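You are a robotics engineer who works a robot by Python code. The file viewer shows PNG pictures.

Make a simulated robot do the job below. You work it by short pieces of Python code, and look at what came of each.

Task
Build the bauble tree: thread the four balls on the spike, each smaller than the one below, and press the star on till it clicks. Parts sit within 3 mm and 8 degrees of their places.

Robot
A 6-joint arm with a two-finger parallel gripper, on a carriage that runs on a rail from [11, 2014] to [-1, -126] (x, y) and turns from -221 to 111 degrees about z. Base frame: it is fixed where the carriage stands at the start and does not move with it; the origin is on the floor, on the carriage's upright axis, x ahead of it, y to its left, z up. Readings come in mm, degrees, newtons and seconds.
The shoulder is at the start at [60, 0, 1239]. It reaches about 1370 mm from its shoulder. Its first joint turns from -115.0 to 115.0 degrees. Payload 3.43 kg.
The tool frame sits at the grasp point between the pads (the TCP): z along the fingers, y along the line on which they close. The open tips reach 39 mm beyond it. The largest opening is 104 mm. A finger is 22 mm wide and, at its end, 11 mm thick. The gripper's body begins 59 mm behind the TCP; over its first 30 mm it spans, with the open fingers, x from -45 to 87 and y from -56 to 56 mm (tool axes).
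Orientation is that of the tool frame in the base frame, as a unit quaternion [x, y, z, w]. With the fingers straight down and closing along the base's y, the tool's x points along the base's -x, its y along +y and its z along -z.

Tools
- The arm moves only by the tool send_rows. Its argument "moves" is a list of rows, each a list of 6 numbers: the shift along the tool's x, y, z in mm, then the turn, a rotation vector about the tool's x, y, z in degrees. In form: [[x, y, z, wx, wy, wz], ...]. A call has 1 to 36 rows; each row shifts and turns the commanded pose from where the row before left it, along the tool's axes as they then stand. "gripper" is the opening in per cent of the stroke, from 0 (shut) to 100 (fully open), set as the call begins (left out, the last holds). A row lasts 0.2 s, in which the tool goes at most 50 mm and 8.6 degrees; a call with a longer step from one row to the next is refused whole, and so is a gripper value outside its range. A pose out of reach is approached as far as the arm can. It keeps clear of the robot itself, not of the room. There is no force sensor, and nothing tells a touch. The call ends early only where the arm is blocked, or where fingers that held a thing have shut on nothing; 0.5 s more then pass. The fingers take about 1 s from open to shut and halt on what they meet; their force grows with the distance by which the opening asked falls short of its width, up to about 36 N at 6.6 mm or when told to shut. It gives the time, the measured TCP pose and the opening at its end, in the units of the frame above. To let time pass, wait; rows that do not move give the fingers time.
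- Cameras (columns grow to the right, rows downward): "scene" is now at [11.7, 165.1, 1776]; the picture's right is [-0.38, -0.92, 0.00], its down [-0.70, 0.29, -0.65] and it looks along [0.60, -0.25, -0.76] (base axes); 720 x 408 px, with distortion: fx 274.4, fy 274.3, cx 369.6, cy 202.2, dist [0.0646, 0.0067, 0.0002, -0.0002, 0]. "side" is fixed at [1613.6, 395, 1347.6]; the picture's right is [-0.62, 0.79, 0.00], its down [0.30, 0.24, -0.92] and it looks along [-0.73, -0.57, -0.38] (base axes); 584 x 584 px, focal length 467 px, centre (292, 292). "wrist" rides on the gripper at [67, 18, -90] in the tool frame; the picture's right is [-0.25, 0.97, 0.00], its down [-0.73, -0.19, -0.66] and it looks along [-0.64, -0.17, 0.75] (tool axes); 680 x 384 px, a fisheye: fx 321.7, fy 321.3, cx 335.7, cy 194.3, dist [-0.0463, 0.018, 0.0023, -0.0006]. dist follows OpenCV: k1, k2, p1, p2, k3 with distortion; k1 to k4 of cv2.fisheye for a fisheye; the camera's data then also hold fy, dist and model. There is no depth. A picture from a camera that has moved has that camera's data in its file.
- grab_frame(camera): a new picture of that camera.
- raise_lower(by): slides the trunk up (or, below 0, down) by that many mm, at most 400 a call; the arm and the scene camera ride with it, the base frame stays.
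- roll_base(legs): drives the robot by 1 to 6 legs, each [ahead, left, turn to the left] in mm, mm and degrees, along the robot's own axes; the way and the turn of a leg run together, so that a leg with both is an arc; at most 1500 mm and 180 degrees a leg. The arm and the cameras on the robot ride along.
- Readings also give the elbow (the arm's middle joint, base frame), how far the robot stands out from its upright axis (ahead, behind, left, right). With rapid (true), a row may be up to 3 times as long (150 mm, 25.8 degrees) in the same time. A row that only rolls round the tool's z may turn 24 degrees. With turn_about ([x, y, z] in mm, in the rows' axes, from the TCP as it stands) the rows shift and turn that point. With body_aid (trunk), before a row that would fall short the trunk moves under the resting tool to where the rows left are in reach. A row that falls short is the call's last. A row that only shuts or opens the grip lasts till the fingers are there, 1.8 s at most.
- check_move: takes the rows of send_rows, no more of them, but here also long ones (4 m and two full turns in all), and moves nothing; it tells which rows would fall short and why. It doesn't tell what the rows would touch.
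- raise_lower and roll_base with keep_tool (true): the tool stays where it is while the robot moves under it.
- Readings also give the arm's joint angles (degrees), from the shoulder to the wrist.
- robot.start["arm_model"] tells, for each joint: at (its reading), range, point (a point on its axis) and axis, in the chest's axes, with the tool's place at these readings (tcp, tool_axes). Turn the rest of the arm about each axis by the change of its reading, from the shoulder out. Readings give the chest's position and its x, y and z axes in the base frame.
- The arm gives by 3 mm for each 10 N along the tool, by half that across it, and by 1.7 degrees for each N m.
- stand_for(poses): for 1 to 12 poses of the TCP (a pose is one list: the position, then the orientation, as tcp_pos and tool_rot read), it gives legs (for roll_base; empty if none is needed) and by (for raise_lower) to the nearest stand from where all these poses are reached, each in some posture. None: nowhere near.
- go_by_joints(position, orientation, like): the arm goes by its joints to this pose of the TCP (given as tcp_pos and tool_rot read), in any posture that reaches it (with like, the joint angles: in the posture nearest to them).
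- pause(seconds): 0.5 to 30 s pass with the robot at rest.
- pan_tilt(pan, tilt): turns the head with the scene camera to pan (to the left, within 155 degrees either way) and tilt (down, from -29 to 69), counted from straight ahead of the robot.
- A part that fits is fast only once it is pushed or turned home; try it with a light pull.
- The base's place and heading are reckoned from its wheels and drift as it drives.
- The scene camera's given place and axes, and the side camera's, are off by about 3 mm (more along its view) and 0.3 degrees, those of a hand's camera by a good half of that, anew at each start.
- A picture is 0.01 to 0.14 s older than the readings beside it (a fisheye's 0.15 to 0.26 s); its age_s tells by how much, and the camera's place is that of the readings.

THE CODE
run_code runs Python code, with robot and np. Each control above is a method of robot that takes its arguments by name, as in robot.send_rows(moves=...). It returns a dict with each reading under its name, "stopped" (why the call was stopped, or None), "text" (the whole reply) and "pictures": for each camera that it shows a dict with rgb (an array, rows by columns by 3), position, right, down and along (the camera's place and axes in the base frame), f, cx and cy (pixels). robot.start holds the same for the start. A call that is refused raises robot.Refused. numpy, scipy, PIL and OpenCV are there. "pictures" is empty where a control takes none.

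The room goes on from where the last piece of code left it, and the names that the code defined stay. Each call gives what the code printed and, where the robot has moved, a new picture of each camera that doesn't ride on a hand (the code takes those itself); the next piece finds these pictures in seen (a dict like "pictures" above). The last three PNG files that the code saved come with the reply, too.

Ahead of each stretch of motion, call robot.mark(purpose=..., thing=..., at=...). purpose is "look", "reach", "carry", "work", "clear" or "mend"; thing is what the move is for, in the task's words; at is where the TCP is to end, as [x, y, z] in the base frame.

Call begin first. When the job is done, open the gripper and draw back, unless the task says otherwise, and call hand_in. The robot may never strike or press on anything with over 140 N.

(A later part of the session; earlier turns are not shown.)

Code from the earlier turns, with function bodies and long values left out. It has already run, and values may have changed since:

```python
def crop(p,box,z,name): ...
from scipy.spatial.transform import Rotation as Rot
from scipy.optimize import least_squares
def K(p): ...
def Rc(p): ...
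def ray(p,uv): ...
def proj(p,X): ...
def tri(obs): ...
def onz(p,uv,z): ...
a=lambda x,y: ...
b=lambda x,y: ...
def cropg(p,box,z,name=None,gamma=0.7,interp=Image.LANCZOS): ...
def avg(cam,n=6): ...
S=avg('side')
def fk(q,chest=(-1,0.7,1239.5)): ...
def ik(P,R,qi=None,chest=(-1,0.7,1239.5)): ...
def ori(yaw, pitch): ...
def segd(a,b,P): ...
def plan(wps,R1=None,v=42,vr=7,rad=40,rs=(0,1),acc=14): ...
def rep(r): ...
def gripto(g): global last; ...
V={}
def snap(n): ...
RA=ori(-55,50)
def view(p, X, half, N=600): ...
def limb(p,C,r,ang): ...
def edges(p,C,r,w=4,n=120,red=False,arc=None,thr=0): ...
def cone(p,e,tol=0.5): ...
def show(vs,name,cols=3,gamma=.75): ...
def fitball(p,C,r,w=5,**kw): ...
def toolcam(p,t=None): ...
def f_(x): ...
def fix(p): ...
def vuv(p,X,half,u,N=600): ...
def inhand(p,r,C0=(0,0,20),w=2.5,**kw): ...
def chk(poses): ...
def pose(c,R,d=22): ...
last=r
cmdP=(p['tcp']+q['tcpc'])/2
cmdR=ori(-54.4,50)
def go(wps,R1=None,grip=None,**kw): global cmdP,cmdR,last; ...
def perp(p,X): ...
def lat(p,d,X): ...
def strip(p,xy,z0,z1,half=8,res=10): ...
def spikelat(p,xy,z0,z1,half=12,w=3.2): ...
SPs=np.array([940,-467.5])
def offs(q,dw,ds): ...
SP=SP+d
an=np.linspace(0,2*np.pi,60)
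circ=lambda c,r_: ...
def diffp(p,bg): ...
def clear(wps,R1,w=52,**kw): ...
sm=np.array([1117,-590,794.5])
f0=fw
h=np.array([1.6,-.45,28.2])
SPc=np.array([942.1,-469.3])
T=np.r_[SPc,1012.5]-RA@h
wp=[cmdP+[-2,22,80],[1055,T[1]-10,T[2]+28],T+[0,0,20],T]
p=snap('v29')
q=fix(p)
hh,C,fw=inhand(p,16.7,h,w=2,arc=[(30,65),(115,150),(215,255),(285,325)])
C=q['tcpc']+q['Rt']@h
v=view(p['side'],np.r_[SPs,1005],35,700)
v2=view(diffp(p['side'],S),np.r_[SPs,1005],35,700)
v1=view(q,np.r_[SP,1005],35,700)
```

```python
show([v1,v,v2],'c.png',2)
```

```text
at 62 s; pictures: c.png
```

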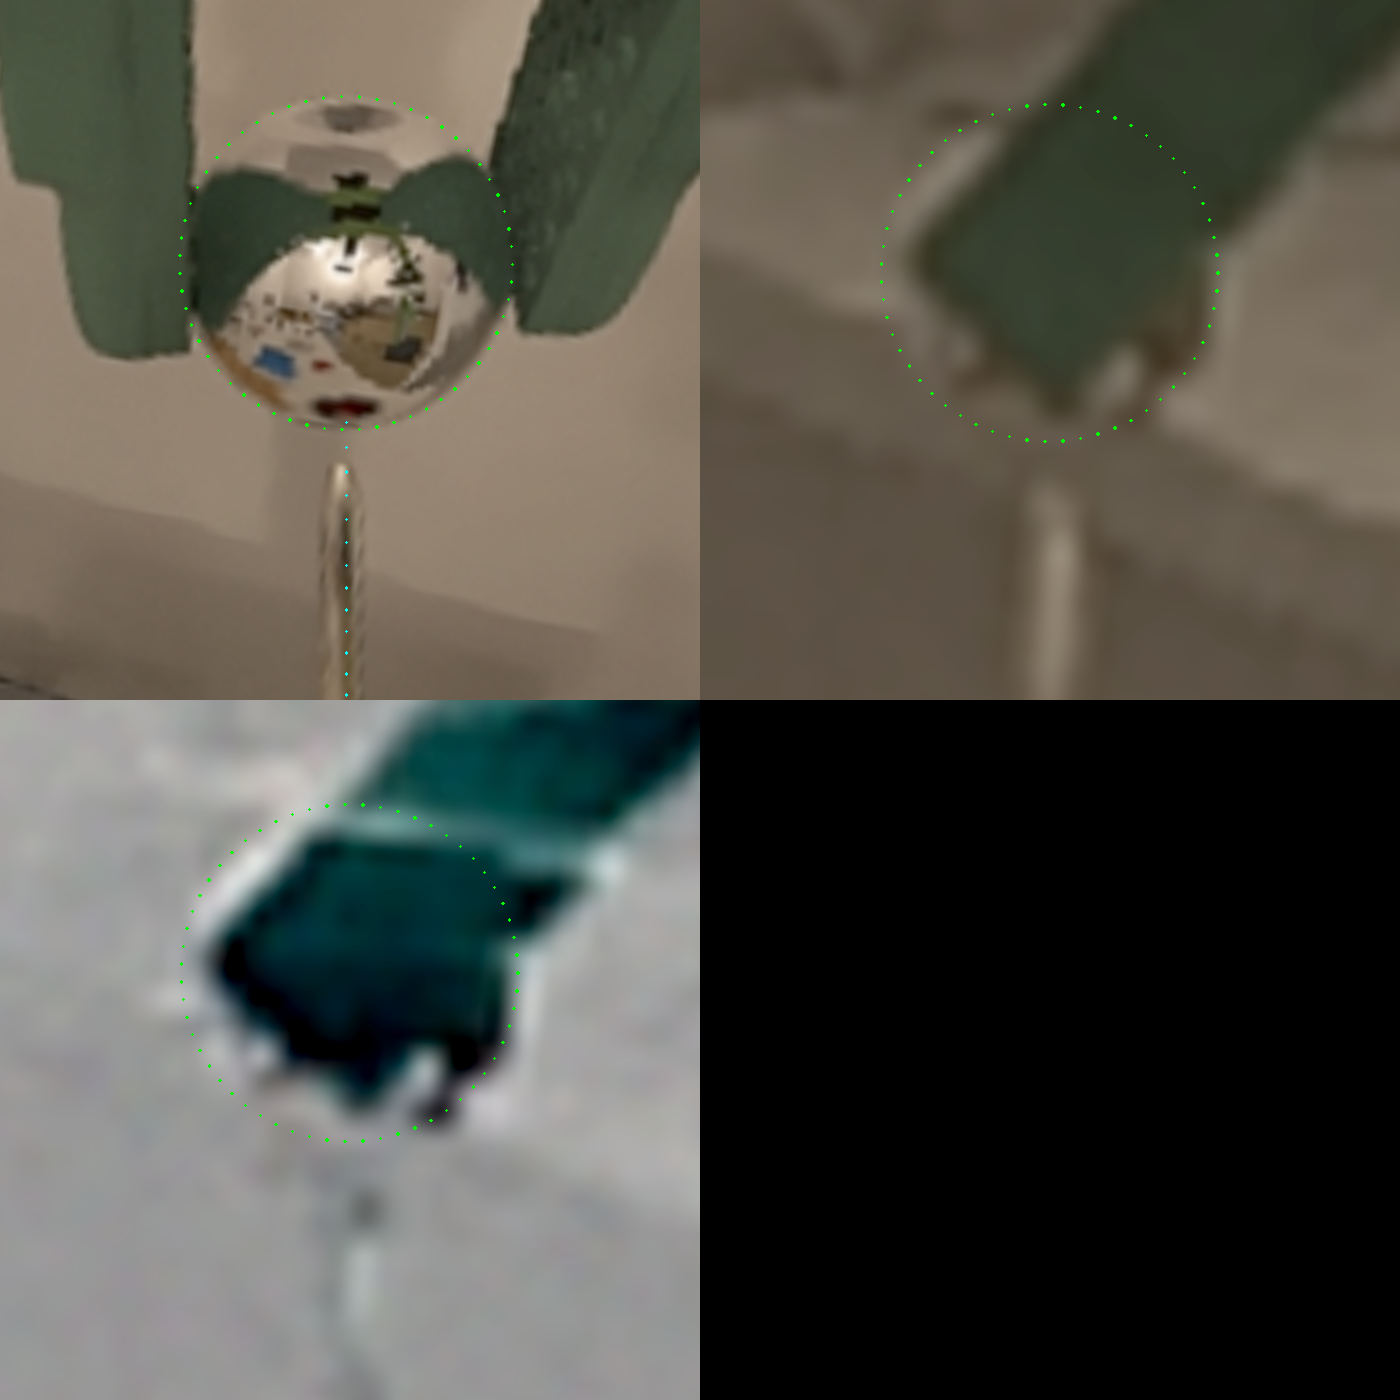

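```python
d=offs(q,-.4,-.8);print(d)
r=go([cmdP+np.r_[d,-3],cmdP+np.r_[d,-54.5]],v=8,acc=4,rad=2)
p=snap('v30');q=fix(p);print(q['tcpc']-cmdP)
C=q['tcpc']+q['Rt']@h
v=view(p['side'],np.r_[SPs,900],110,800)
v1=view(q,np.r_[SP,955],55,800);v1['ov']=[(limb(q,C,16.7+0*an,an),'lime')]
show([v1,v],'b.png')
SPc=(cmdP+RA@h)[:2];print(SPc)
st=np.array([1235,-484,825.])
show([view(fix(V[n]),st,48,600) for n in ('v16','v9','v2','v18','v21')]+[view(p['side'],st,48,600)],'a.png')
```

```text
[ 0.67 -0.45]
stopped None t 63.8 tcp [932.7, -457.8, 978.8] meas-cmd [-0.74 -2.16 -1.83] rot err [ 0.23 -0.17  0.22] w 32.8 q [0.0, 58.7, 0.0, 100.3, -114.4, 26.7, 149.9] chest [0.1, -123.2, 1238.8]
[ 0.28 -2.84  0.1 ]
[ 942.77 -469.75]
at 64 s; pictures: scene, side, b.png, a.png
```

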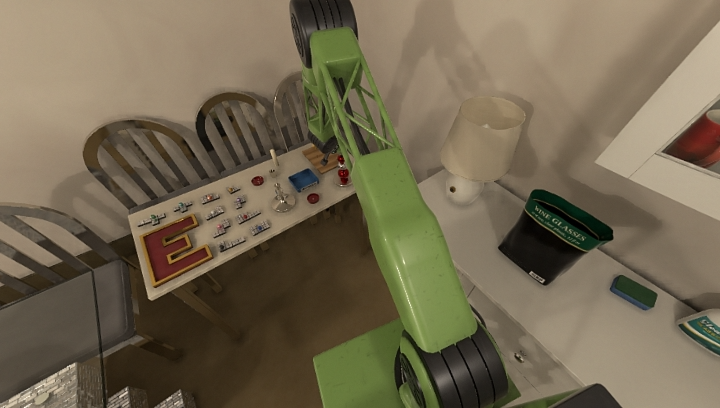

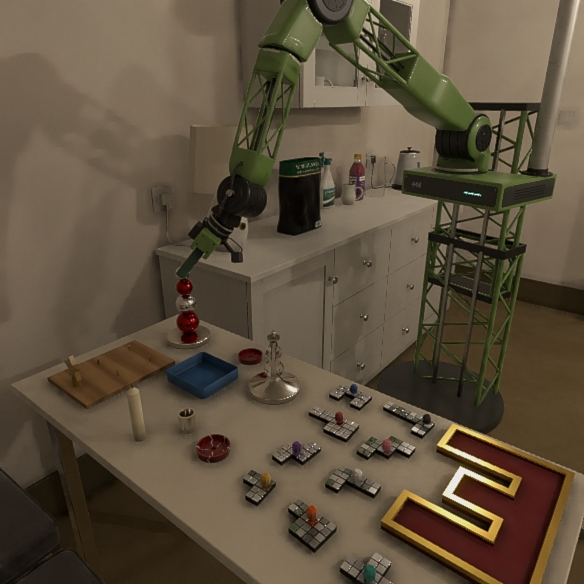

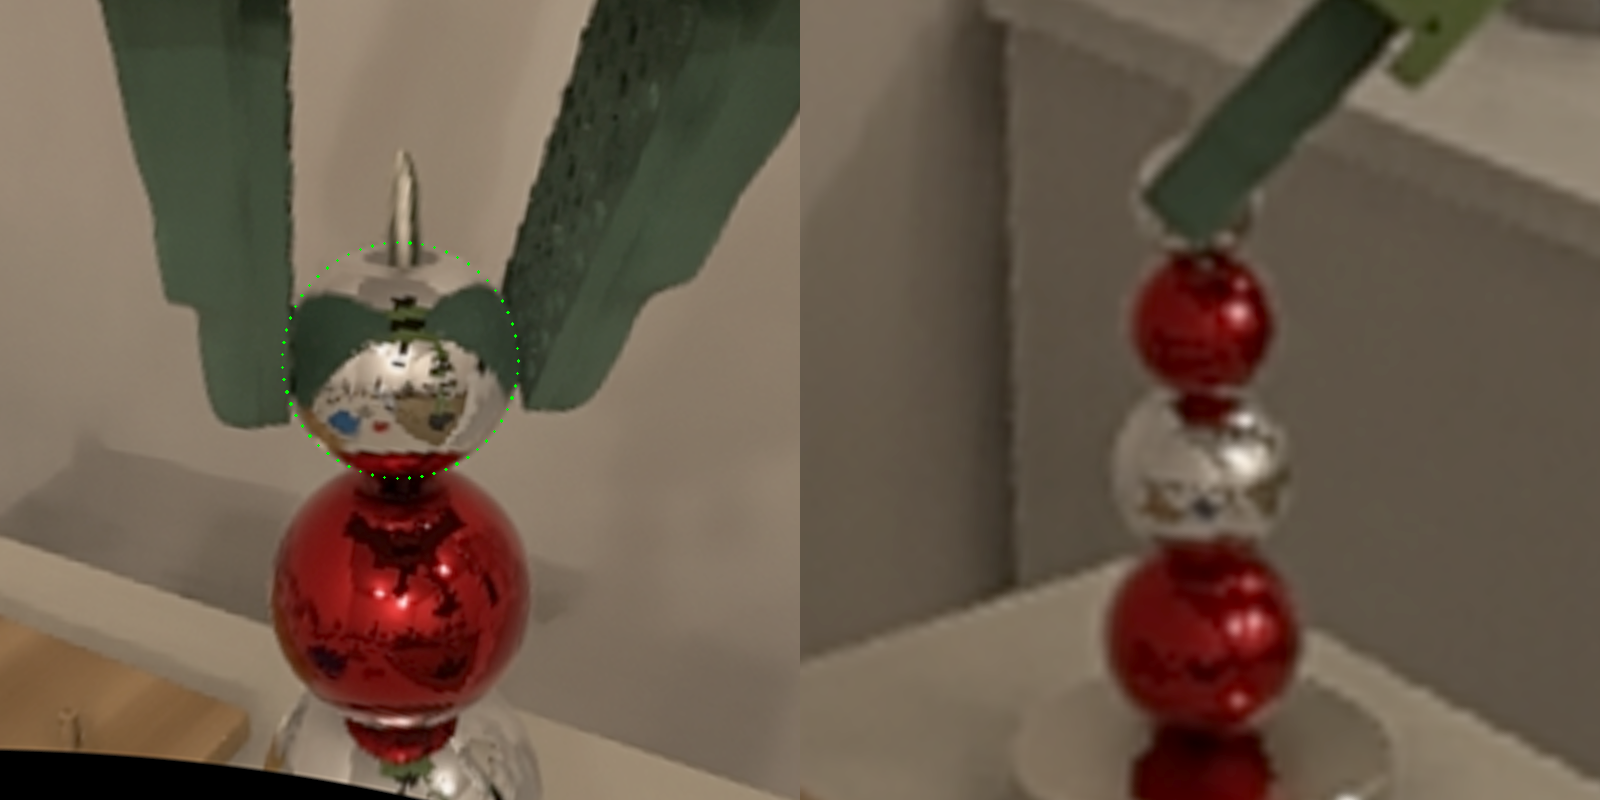

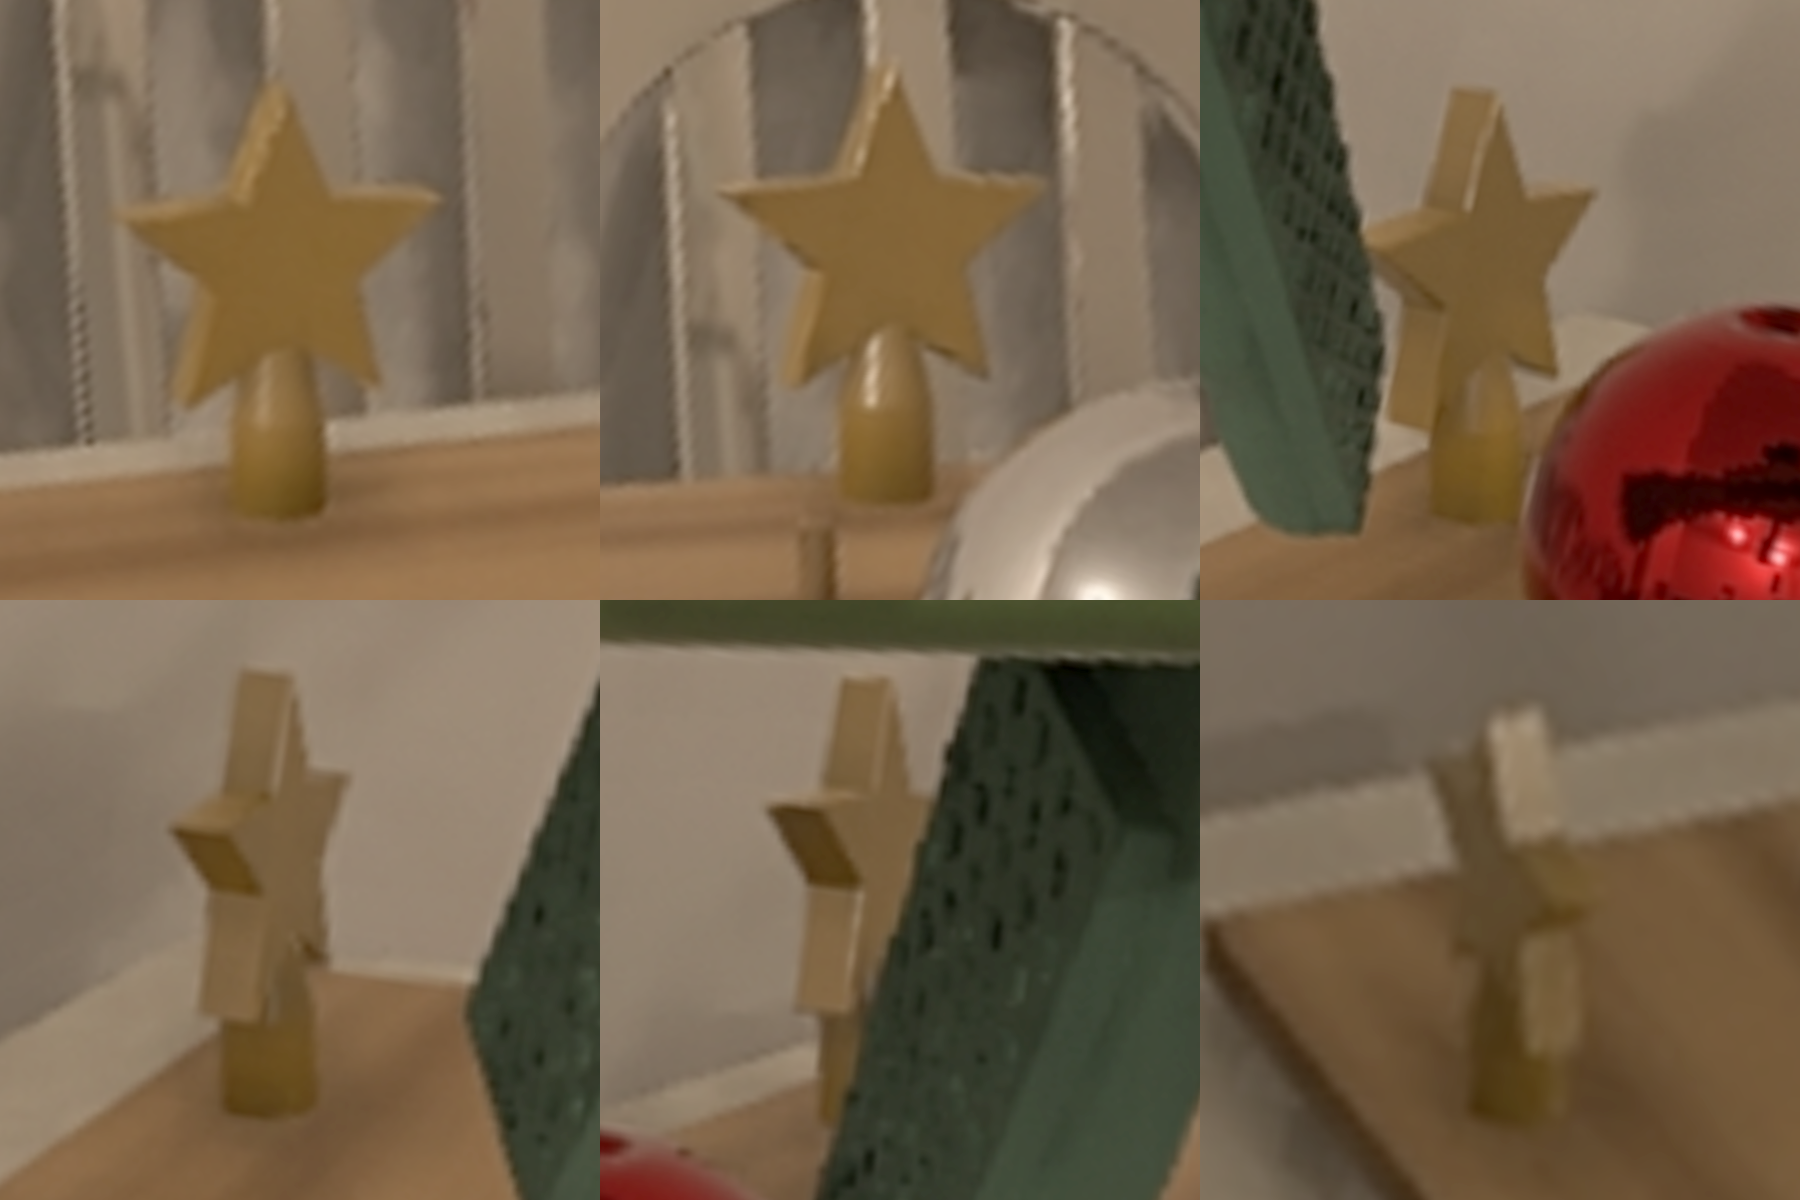

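```python
cl={'v16':[(0,-1,279,82),(1,-1,121,222),(4,-1,440,198),(2,-1,189,408),(3,-1,381,390)],
'v9':[(0,-1,288,62),(1,-1,122,192),(4,-1,446,183),(2,-1,196,389),(3,-1,387,378)],
'v2':[(0,-1,297,90),(0,1,252,88),(4,-1,398,190),(3,-1,357,378),(2,1,190,420)],
'v18':[(0,-1,292,73),(0,1,240,70),(1,1,169,228),(1,-1,228,233),(4,-1,350,174),(2,1,201,412),(2,-1,259,420),(3,-1,328,362)],
'v21':[(0,-1,290,79),(0,1,242,78),(1,1,167,205),(1,-1,226,208),(2,1,197,410),(2,-1,252,414)]}
def spt(k,sd,R_,t): return np.array([sd*t/2,R_*np.sin(np.radians(72*k)),R_*np.cos(np.radians(72*k))])
vw={n:view(fix(V[n]),st,48,600) for n in cl}
def f_(x):
    out=[];Rm=Rot.from_rotvec(np.radians(x[3:6])).as_matrix()
    for i,(n,L) in enumerate(cl.items()):
        o=x[8+2*i:10+2*i]
        for k,sd,u,v_ in L: out.append((proj(vw[n],x[:3]+Rm@spt(k,sd,x[6],x[7]))+o-[u,v_])/2.5)
        out.append(o/10)
    return np.concatenate(out)
o=least_squares(f_,np.r_[1235,-484,832,0,0,0,27,9,np.zeros(10)]);print(o.x,np.sqrt(np.mean(o.fun**2)))
stc=o.x[:3];syaw=o.x[5];sR,sT=o.x[6:8]
RZ=ori(syaw,52);gp=stc+[0,0,sR*np.cos(np.radians(72))]
wp=[cmdP+[-4,8,95],[1130,-478,1050],gp-RZ[:,2]*140,gp-RZ[:,2]*95]
clear(wp,RZ,rad=[45,80,25],rs=(.35,.92),acc=12,v=34)
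sv=(cmdP,cmdR);cmdP,cmdR=wp[-1],RZ;lj=last['joint angles'];last['joint angles']=[4,78,0,52,43,18,-57]
clear([gp-RZ[:,2]*22],RZ);cmdP,cmdR=sv;last['joint angles']=lj
print(robot.check_move(moves=plan(wp,RZ,rad=[45,80,25],rs=(.35,.92),acc=12,v=34)[0])['text'])
```

```text
[1239.42 -482.52  832.3    -0.35    0.09    0.25   28.19    9.03   -6.91
    5.41   -1.12  -12.71    3.49   12.5    -2.82   -4.43   -2.86    2.6 ] 0.741786187169245
[ 933. -455.  986.] [  -0.   58.    0.  100. -113.   27.  149.] forearm 221 fingers 25 body 65
[ 933. -454. 1001.] [  -0.   57.    0.  101. -111.   27.  147.] forearm 234 fingers 25 body 78
[ 932. -452. 1026.] [  -1.   55.    0.  101. -108.   26.  144.] forearm 255 fingers 25 body 99
[ 935. -450. 1055.] [  -1.   53.    0.  101. -104.   26.  139.] forearm 277 fingers 34 body 120
[ 958. -452. 1070.] [ -1.  53.   0.  98. -97.  25. 131.] forearm 283 fingers 44 body 123
[ 986. -456. 1068.] [ -1.  55.   0.  93. -90.  25. 125.] forearm 275 fingers 52 body 109
[1015. -461. 1065.] [ -1.  56.   0.  90. -89.  23. 119.] forearm 265 fingers 70 body 90
[1043. -465. 1061.] [ -0.  58.   0.  86. -89.  18. 112.] forearm 256 fingers 93 body 71
[1071. -469. 1057.] [  1.  59.   0.  82. -85.  14. 102.] forearm 247 fingers 116 body 59
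[1099. -473. 1048.] [  1.  61.   0.  78. -74.   9.  85.] forearm 237 fingers 136 body 61
[1123. -477. 1033.] [  2.  63.   0.  74. -47.   6.  52.] forearm 222 fingers 149 body 72
[1139. -480. 1009.] [ 3. 66.  0. 70.  6.  5. -7.] forearm 201 fingers 157 body 76
[1146. -481.  981.] [  4.  68.   0.  68.  44.   8. -51.] forearm 176 fingers 161 body 68
[1155. -483.  954.] [  5.  71.   0.  65.  54.  12. -67.] forearm 156 fingers 169 body 60
[1168. -483.  932.] [  5.  74.   0.  61.  52.  15. -67.] forearm 147 fingers 181 body 66
[1178. -483.  920.] [  5.  75.   0.  58.  49.  16. -64.] forearm 144 fingers 190 body 75
[1181. -483.  916.] [  5.  76.   0.  57.  48.  16. -63.] forearm 144 fingers 193 body 79
[1203. -483.  887.] [  4.  80.   0.  50.  41.  18. -55.] forearm 136 fingers 216 body 101
[1226. -483.  858.] [  4.  85.   0.  41.  33.  21. -47.] forearm 122 fingers 238 body 124
every row is in reach
at 64 s; pictures: scene, side
```

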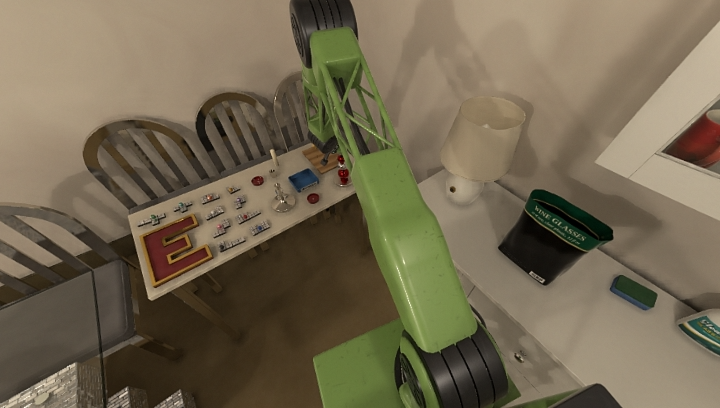

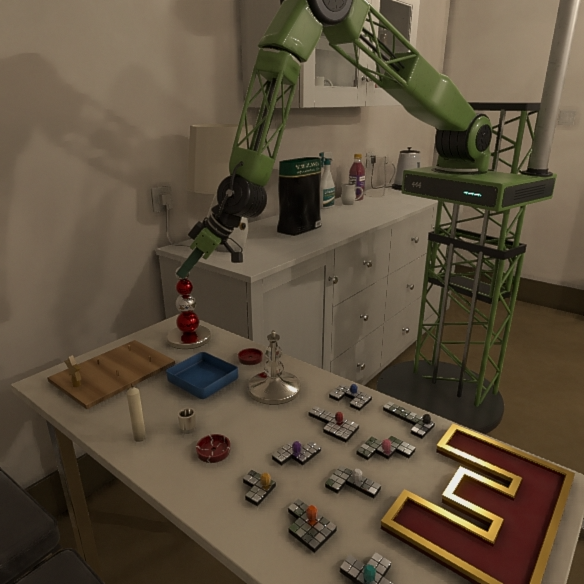

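```python
RZ=ori(syaw,60)
wp=[cmdP+[-4,8,95],[1140,-478,1050],gp-RZ[:,2]*130,gp-RZ[:,2]*85]
clear(wp,RZ,w=74,rad=[45,80,25],rs=(.25,.95),acc=12,v=32)
print(chk([(wp[-1],RZ),(gp-RZ[:,2]*18,RZ),(gp-RZ[:,2]*18+[0,0,40],RZ)]))
robot.mark(purpose='clear',thing='smallest ball (silver)',at=list(wp[0]))
r=gripto(50)
robot.mark(purpose='reach',thing='star',at=list(gp-RZ[:,2]*22))
r=go(wp,RZ,grip=74,rad=[45,80,25],rs=(.25,.95),acc=12,v=32)
p=snap('v31');q=fix(p);print(q['tcpc']-cmdP)
cropg(p,(0,0,680,384),2.4,None).rotate(180).save('a.png')
def starov(c,Rm=np.eye(3)):
    return [(np.array([c+Rm@spt(k,sd,sR,sT) for k in range(5) for sd in(-1,1)]),'red'),(c+circ((0,0,-41.5),7.7)[::3]@Rm.T,'blue')]
v1=view(q,stc-[0,0,7],48,800);v1['ov']=starov(stc)
show([v1,view(p['side'],np.r_[SPs,900],130,800)],'b.png')
```

```text
[ 933. -455.  987.] [  -0.   58.    0.  100. -113.   27.  149.] forearm 222 fingers 36 body 66
[ 932. -454. 1004.] [  -0.   57.    0.  101. -111.   27.  147.] forearm 236 fingers 36 body 81
[ 931. -451. 1034.] [  -1.   55.    0.  101. -108.   26.  143.] forearm 261 fingers 36 body 105
[ 941. -450. 1063.] [  -1.   53.    0.  100. -102.   26.  137.] forearm 282 fingers 45 body 125
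[ 971. -454. 1070.] [ -1.  54.   0.  96. -95.  24. 128.] forearm 280 fingers 48 body 117
[1002. -458. 1067.] [ -0.  55.   0.  92. -92.  20. 119.] forearm 269 fingers 63 body 98
[1033. -463. 1063.] [  0.  57.   0.  87. -85.  16. 105.] forearm 260 fingers 86 body 78
[1064. -467. 1059.] [  1.  59.   0.  82. -71.  13.  86.] forearm 255 fingers 111 body 67
[1095. -472. 1053.] [  1.  61.   0.  77. -48.  12.  57.] forearm 250 fingers 137 body 70
[1124. -476. 1041.] [  2.  63.   0.  71. -23.  13.  27.] forearm 243 fingers 159 body 83
[1147. -479. 1020.] [ 2. 66.  0. 66. -4. 15.  4.] forearm 232 fingers 174 body 97
[1161. -481.  992.] [  3.  69.   0.  61.   8.  17. -14.] forearm 213 fingers 182 body 98
[1172. -482.  962.] [  4.  73.   0.  57.  17.  21. -27.] forearm 197 fingers 192 body 96
[1185. -483.  935.] [  4.  76.   0.  51.  21.  26. -35.] forearm 187 fingers 205 body 98
[1194. -483.  920.] [  4.  78.   0.  48.  21.  27. -35.] forearm 180 fingers 213 body 103
[1197. -483.  915.] [  4.  79.   0.  47.  20.  27. -35.] forearm 177 fingers 216 body 106
every row is in reach
stopped None t 64.6 tcp [932.5, -458.0, 979.0] meas-cmd [-0.94 -2.36 -1.63] rot err [ 0.23 -0.17  0.22] w 51.6 q [0.0, 58.7, 0.0, 100.3, -114.4, 26.7, 149.9] chest [0.1, -123.1, 1238.8]
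stopped None t 68.6 tcp [1196.2, -481.1, 914.6] meas-cmd [-0.72  1.61 -0.03] rot err [ 0.1  -0.13  0.25] w 76.5 q [3.8, 78.6, 0.0, 46.8, 20.9, 27.4, -35.1] chest [0.2, -123.2, 1238.8]
[0.3  1.88 0.4 ]
at 69 s; pictures: scene, side, a.png, b.png
```

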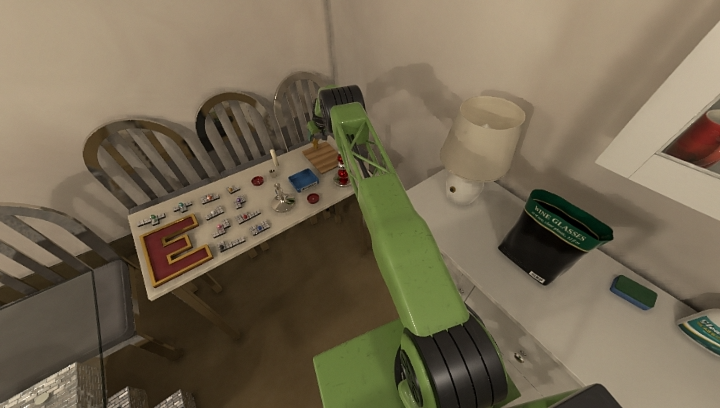

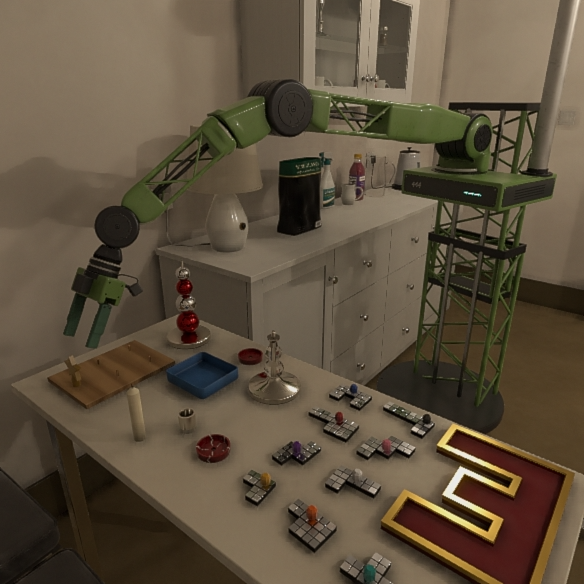

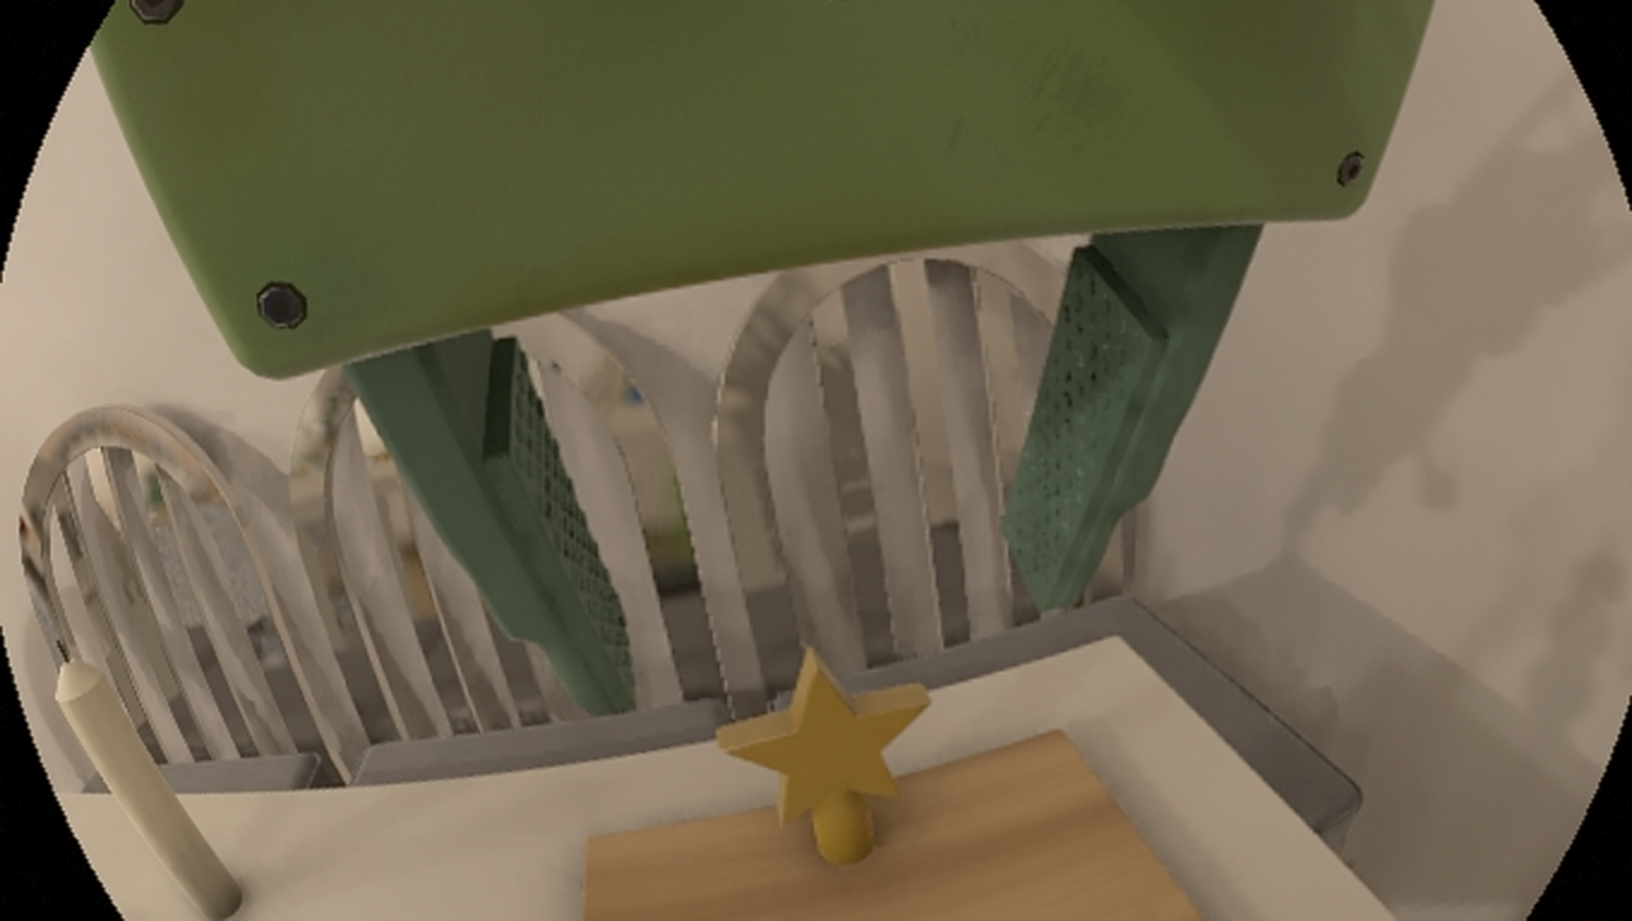

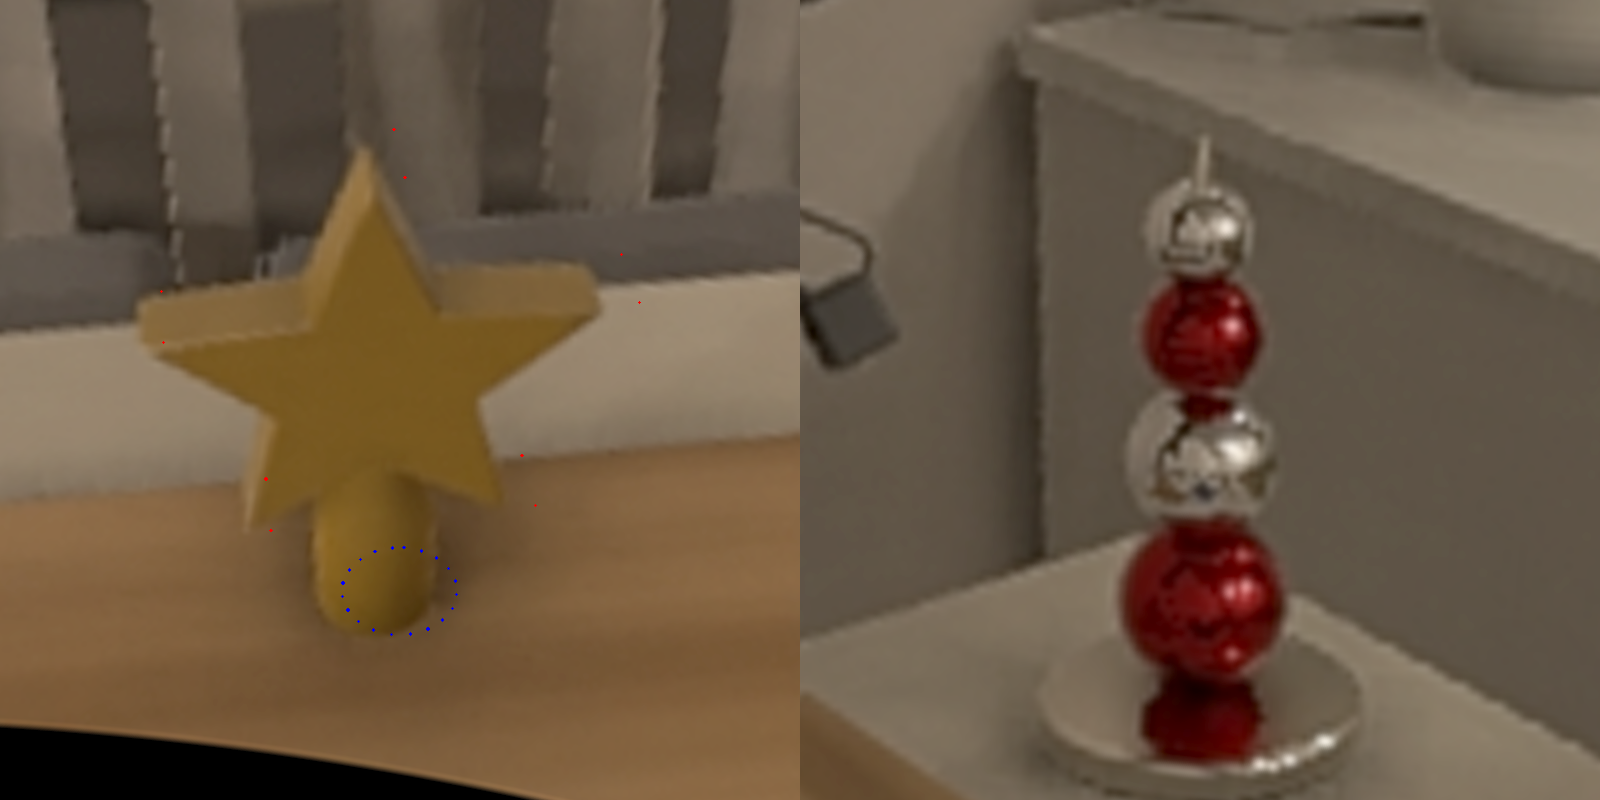

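```python
cl['v31']=[(0,-1,373,190),(1,-1,153,350),(4,-1,603,308),(2,-1,249,533),(3,-1,503,505),(0,1,362,143),(1,1,138,301),(4,1,586,263)];vw['v31']=v1
o=least_squares(f_,np.r_[1235,-484,832,0,0,0,27,9,np.zeros(12)]);print(o.x,np.sqrt(np.mean(o.fun**2)))
sR,sT=o.x[6:8]
def fitstar(v,L,c0,R_=None,wr=1.0):
    def f(x):
        Rm=Rot.from_rotvec(np.radians(x[3:6])).as_matrix()
        return np.concatenate([(proj(v,x[:3]+Rm@spt(k,sd,R_ or sR,sT))-[u,v_])/2 for k,sd,u,v_ in L]+[x[3:6]/3*wr])
    o=least_squares(f,np.r_[c0,0,0,0]);return o.x[:3],o.x[3:],np.sqrt(np.mean(o.fun**2))
stc,rv,e=fitstar(v1,cl['v31'],stc);gz=sR*np.cos(np.radians(72))
hh=q['Rt'].T@(stc+[0,0,gz]-q['tcpc']);print(stc,rv,e,hh)
r=go([cmdP+cmdR@(hh-[0,-.4,30])],v=22,acc=10,grip=64)
p=snap('v32');q=fix(p);print(q['tcpc']-cmdP)
v1=view(q,stc-[0,0,7],48,800);v1['ov']=starov(stc)
v=view(p['side'],stc,48,800)
show([v1,v],'b.png')
```

```text
[1240.45 -481.01  830.7    -0.2     0.06    0.45   27.91    8.94    4.01
   -3.59    9.79  -22.34   14.49    1.74    6.58  -15.86    6.6    -8.18
  -13.58    0.54] 1.0883691103424782
[1243.7  -479.75  828.04] [0.21 0.73 1.09] 1.2125514706698515 [-0.94  0.64 91.11]
stopped None t 70.1 tcp [1227.4, -478.9, 863.9] meas-cmd [-0.88  2.63  1.73] rot err [ 0.1  -0.13  0.25] w 66.5 q [3.2, 86.7, 0.0, 32.4, 16.8, 33.3, -30.1] chest [-0.0, -123.1, 1238.9]
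[-0.69  3.    1.42]
at 70 s; pictures: scene, side, b.png
```

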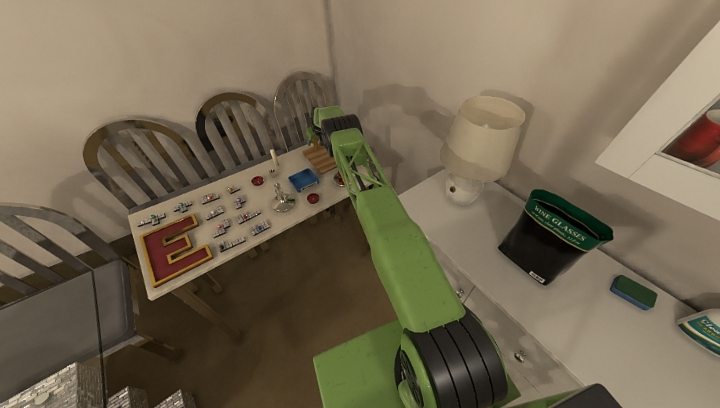

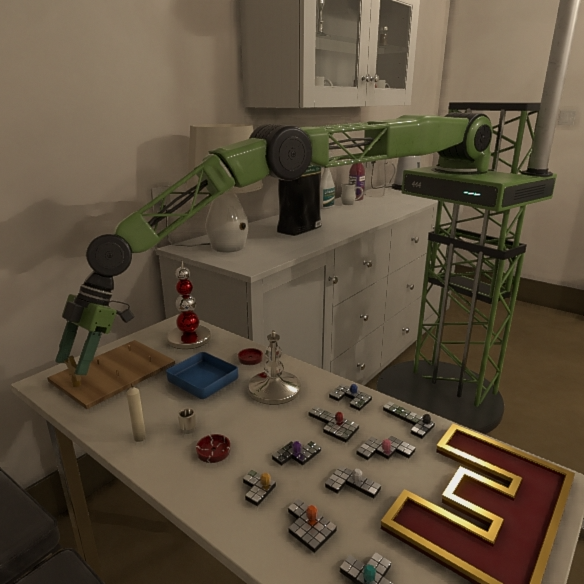

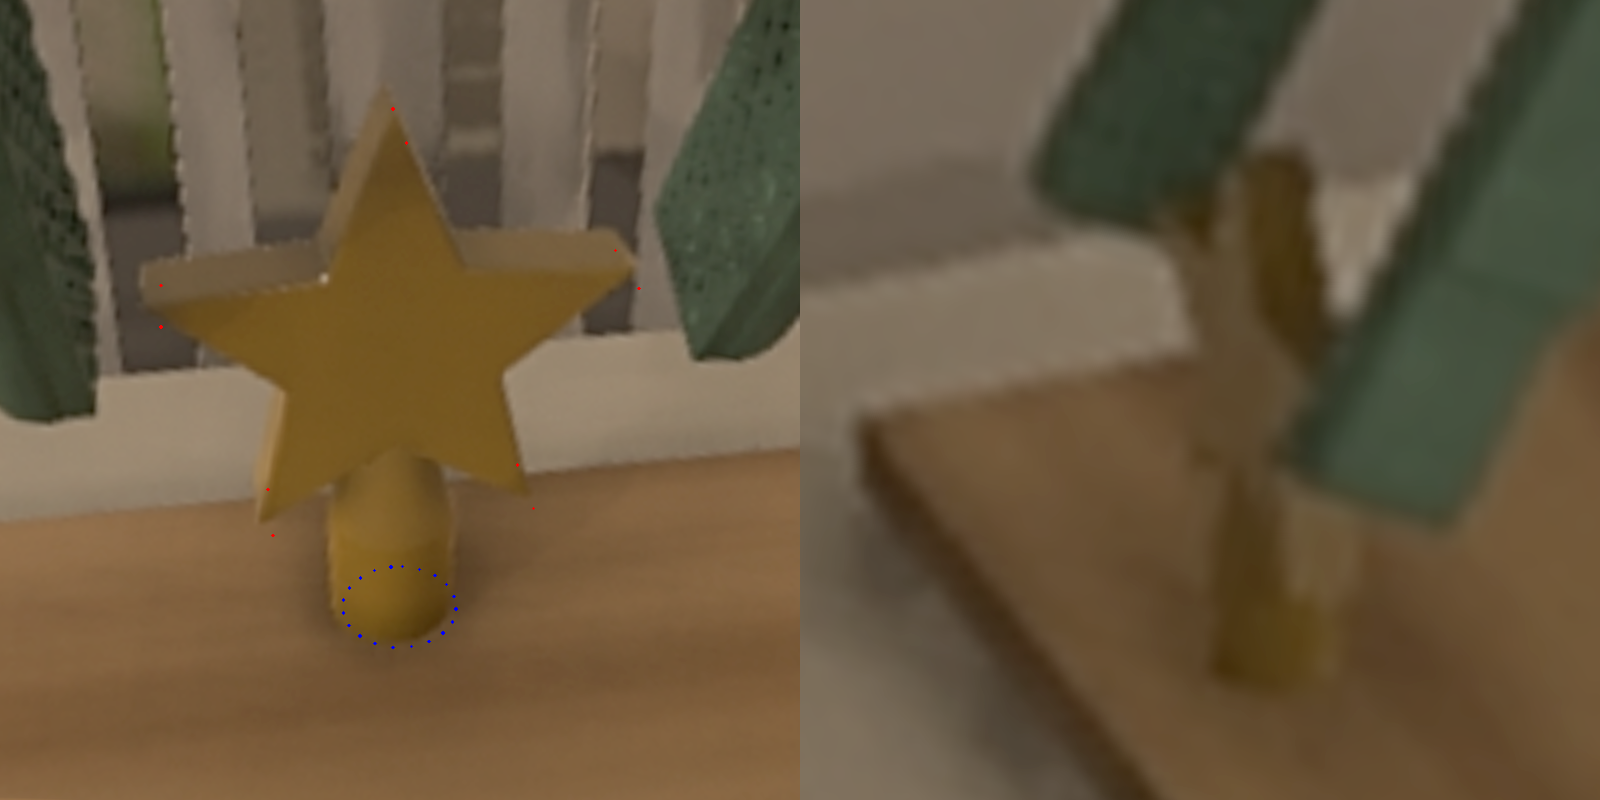

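```python
L32=[(0,-1,398,123),(1,-1,146,308),(4,-1,636,266),(2,-1,262,523),(3,-1,528,495),(0,1,384,86),(1,1,141,265),(4,1,612,227)]
for R_ in (27,27.4,27.9):
    c,rv,e=fitstar(v1,L32,stc,R_);c31=fitstar(vw['v31'],cl['v31'],stc,R_)[0];print(R_,c,c31,rv,e,q['Rt'].T@(c+[0,0,gz]-q['tcpc']))
def fing(q,w): return np.array([q['tcpc']+q['Rt']@[x,sg*(w/2+t),z] for x in(-10.5,10.5) for sg in(1,-1) for t in (0,9) for z in (39,30,20)])
vs=[]
for R_ in (27,27.9):
    c=fitstar(v1,L32,stc,R_)[0]
    # shift the side camera so that the star matches, then look at the fingers
    sp_=dict(p['side']);bot=S['position']+ray(v,(475,665))*np.linalg.norm(c-[0,0,41]-S['position']);sp_['position']=S['position']+(c-[0,0,41*R_/27.5]-bot)
    w_=view(sp_,c,48,800);w_['ov']=starov(c)+[(fing(q,66.5),'lime')];vs.append(w_)
show(vs,'b.png')
```

```text
27 [1238.14 -477.86  834.2 ] [1239.03 -479.24  832.15] [ 0.02 -1.39  0.68] 0.8381434246798187 [ 1.28  0.56 23.26]
27.4 [1239.76 -478.11  833.14] [1241.09 -479.46  830.34] [ 0.02 -1.41  0.71] 0.8284348991961125 [ 0.41  0.31 24.98]
27.9 [1241.78 -478.41  831.82] [1243.66 -479.74  828.07] [ 0.03 -1.43  0.74] 0.8318933516980509 [-0.68 -0.01 27.14]
at 70 s; pictures: b.png
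```

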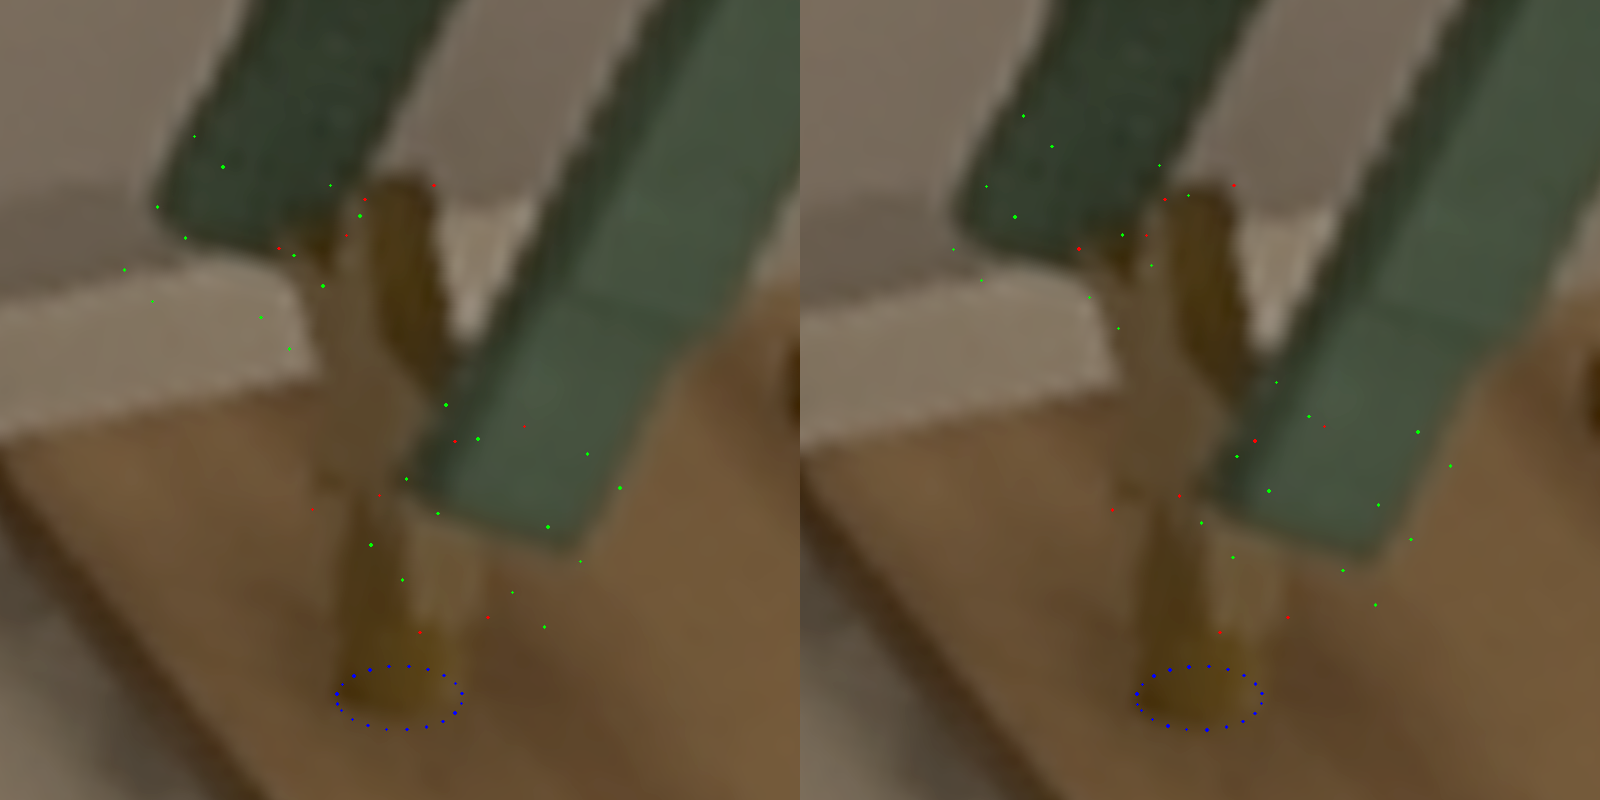

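```python
r=go([cmdP+cmdR@[.5,.6,6.5]],v=10,acc=10)
r=gripto(44)
p=snap('v33');q=fix(p);print(q['tcpc']-cmdP)
sR=27.6;stc=np.array([1240.5,-478.3,832.6])
v1=view(q,stc-[0,0,7],48,800);v1['ov']=starov(stc)
v=view(p['side'],stc-[8,0,7],48,800)
show([v1,v],'b.png')
```

```text
stopped None t 70.8 tcp [1230.5, -479.3, 855.4] meas-cmd [-0.6   1.62 -0.89] rot err [ 0.02 -0.02  0.11] w 66.5 q [3.1, 87.9, 0.0, 30.4, 16.4, 34.1, -29.5] chest [0.3, -123.2, 1238.8]
stopped None t 71.6 tcp [1230.4, -479.2, 855.8] meas-cmd [-0.7   1.72 -0.49] rot err [ 0.05 -0.13 -0.  ] w 55.1 q [3.1, 87.9, 0.0, 30.4, 16.4, 34.1, -29.5] chest [0.1, -123.1, 1238.8]
[-0.99  4.17  0.35]
at 72 s; pictures: scene, side, b.png
```

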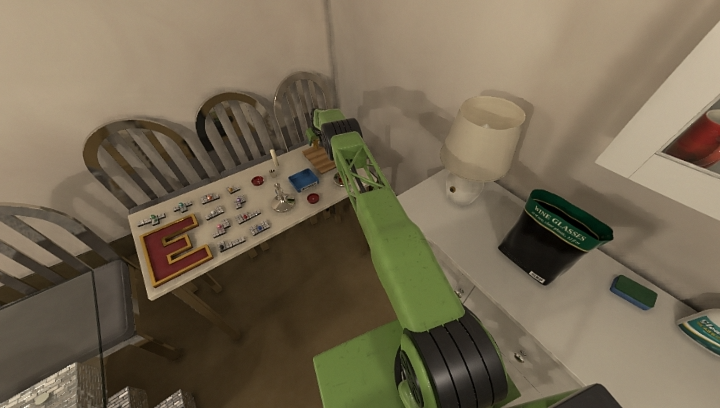

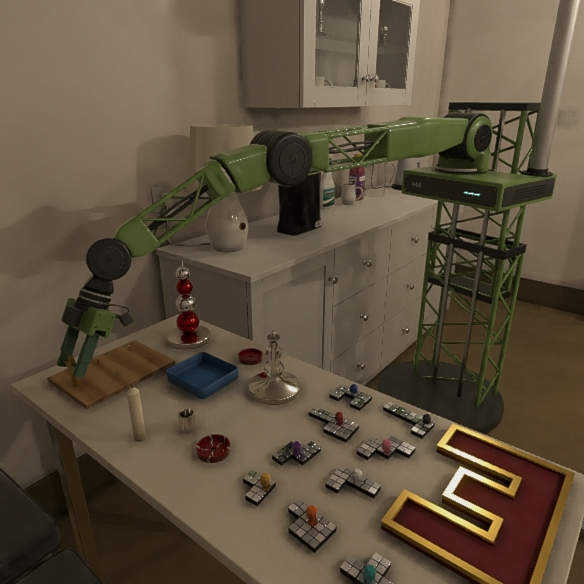

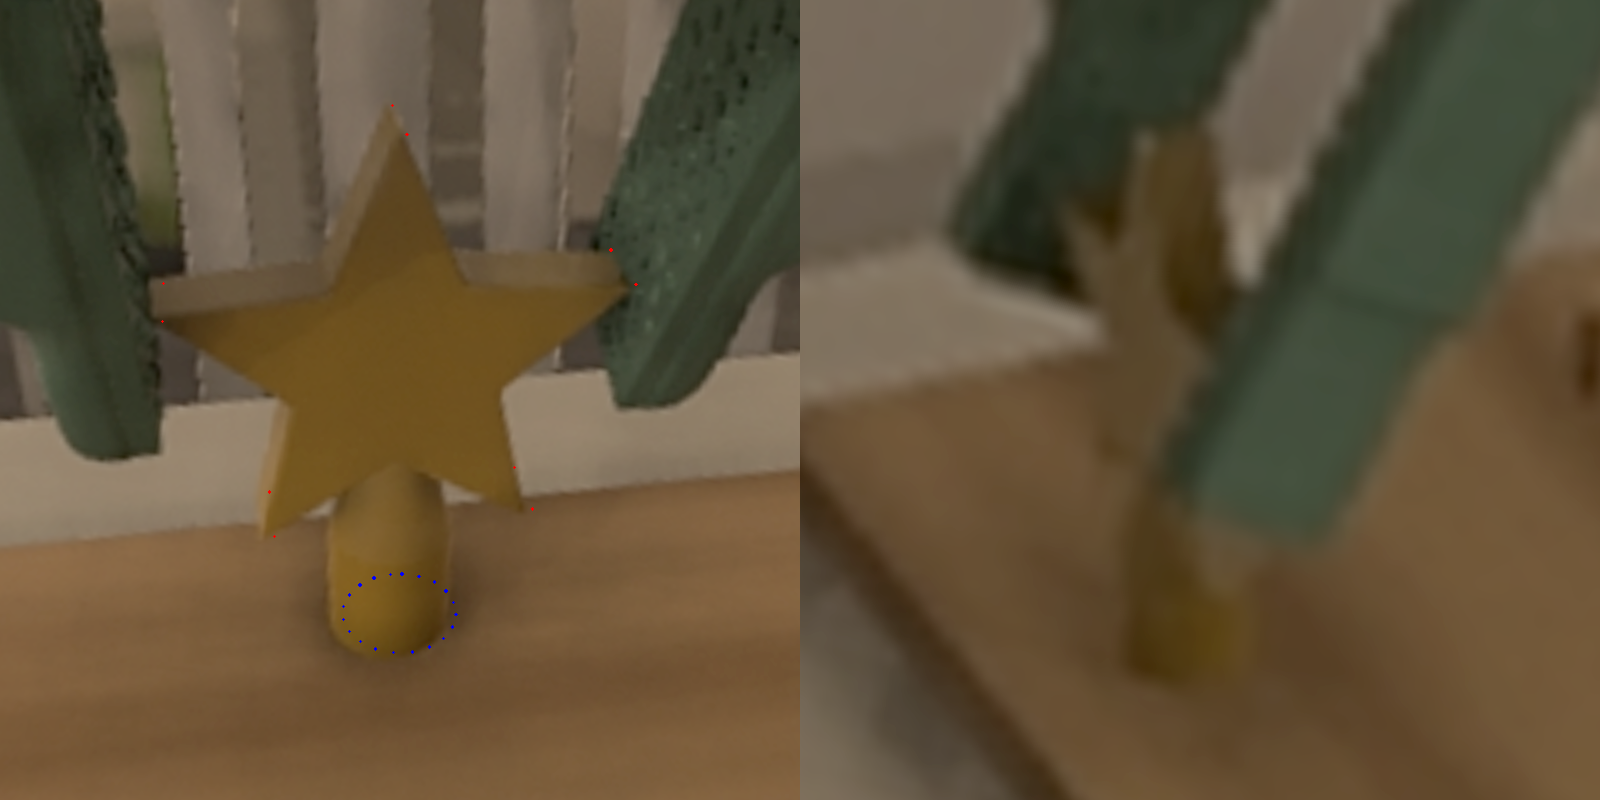

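```python
ob_=np.array([10.8,-.5,-66.2]);SPc=np.array([942,-470.5])
T=np.r_[SPc,999]-ob_
robot.mark(purpose='carry',thing='star',at=list(np.r_[SPc,975]-ob_))
wp=[cmdP+[0,0,95],[1130,T[1]-3,T[2]+28],T+[0,0,20],T]
clear(wp,RZ,w=55,rad=[50,70,30],acc=10,v=36)
r=go(wp,RZ,rad=[50,70,30],acc=10,v=36)
p=snap('v34');q=fix(p);print(q['tcpc']-cmdP)
q33=fix(V['v33']);hs=q33['Rt'].T@(np.array([1240.5,-477.2,832.4])-q33['tcpc'])
c=q['tcpc']+q['Rt']@hs;print(c)
v1=view(q,np.r_[SPc,1010],55,900);v1['ov']=starov(c)+[(np.array([c+[0,0,-k] for k in range(42,90,3)]),'cyan')]
v=view(p['side'],np.r_[SPs,1010],55,900)
show([v1,v],'b.png')
```

```text
[1231. -481.  861.] [  3.  88.   0.  30.  16.  34. -29.] forearm 140 fingers 250 body 139
[1231. -481.  876.] [  3.  86.   0.  32.  16.  34. -29.] forearm 153 fingers 250 body 139
[1231. -481.  900.] [  3.  84.   0.  33.  16.  34. -29.] forearm 173 fingers 250 body 139
[1228. -481.  934.] [  3.  81.   0.  37.  16.  34. -29.] forearm 201 fingers 247 body 140
[1217. -480.  966.] [  3.  78.   0.  42.  17.  33. -30.] forearm 226 fingers 237 body 140
[1199. -478.  996.] [  4.  74.   0.  49.  18.  30. -32.] forearm 243 fingers 224 body 139
[1179. -477. 1025.] [  4.  70.   0.  55.  20.  28. -34.] forearm 256 fingers 214 body 136
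[1158. -475. 1052.] [  4.  66.   0.  60.  21.  27. -36.] forearm 271 fingers 207 body 131
[1131. -474. 1074.] [  5.  63.   0.  66.  24.  24. -39.] forearm 282 fingers 195 body 124
[1098. -473. 1087.] [  5.  60.   0.  72.  28.  22. -43.] forearm 287 fingers 174 body 117
[1064. -472. 1090.] [  6.  57.   0.  79.  33.  19. -50.] forearm 287 fingers 146 body 109
[1029. -471. 1089.] [  6.  55.   0.  84.  41.  16. -59.] forearm 286 fingers 116 body 108
[ 994. -471. 1088.] [  7.  53.   0.  90.  52.  14. -71.] forearm 289 fingers 88 body 117
[ 960. -470. 1086.] [  8.  52.   0.  95.  65.  12. -84.] forearm 296 fingers 68 body 133
[ 937. -470. 1082.] [  9.  51.   0.  98.  76.  12. -96.] forearm 300 fingers 58 body 141
[ 931. -470. 1070.] [   9.   51.    0.   99.   82.   12. -103.] forearm 291 fingers 48 body 133
[ 931. -470. 1065.] [   9.   52.    0.   99.   84.   12. -104.] forearm 286 fingers 44 body 129
stopped None t 75.4 tcp [930.1, -468.4, 1064.1] meas-cmd [-1.1  1.6 -1.1] rot err [0.24 0.09 0.17] w 55.1 q [8.8, 51.8, 0.0, 99.3, 84.8, 11.9, -105.6] chest [0.3, -123.2, 1238.8]
[-0.09  1.21 -1.65]
[ 941.49 -469.26 1039.3 ]
at 75 s; pictures: scene, side, b.png
```

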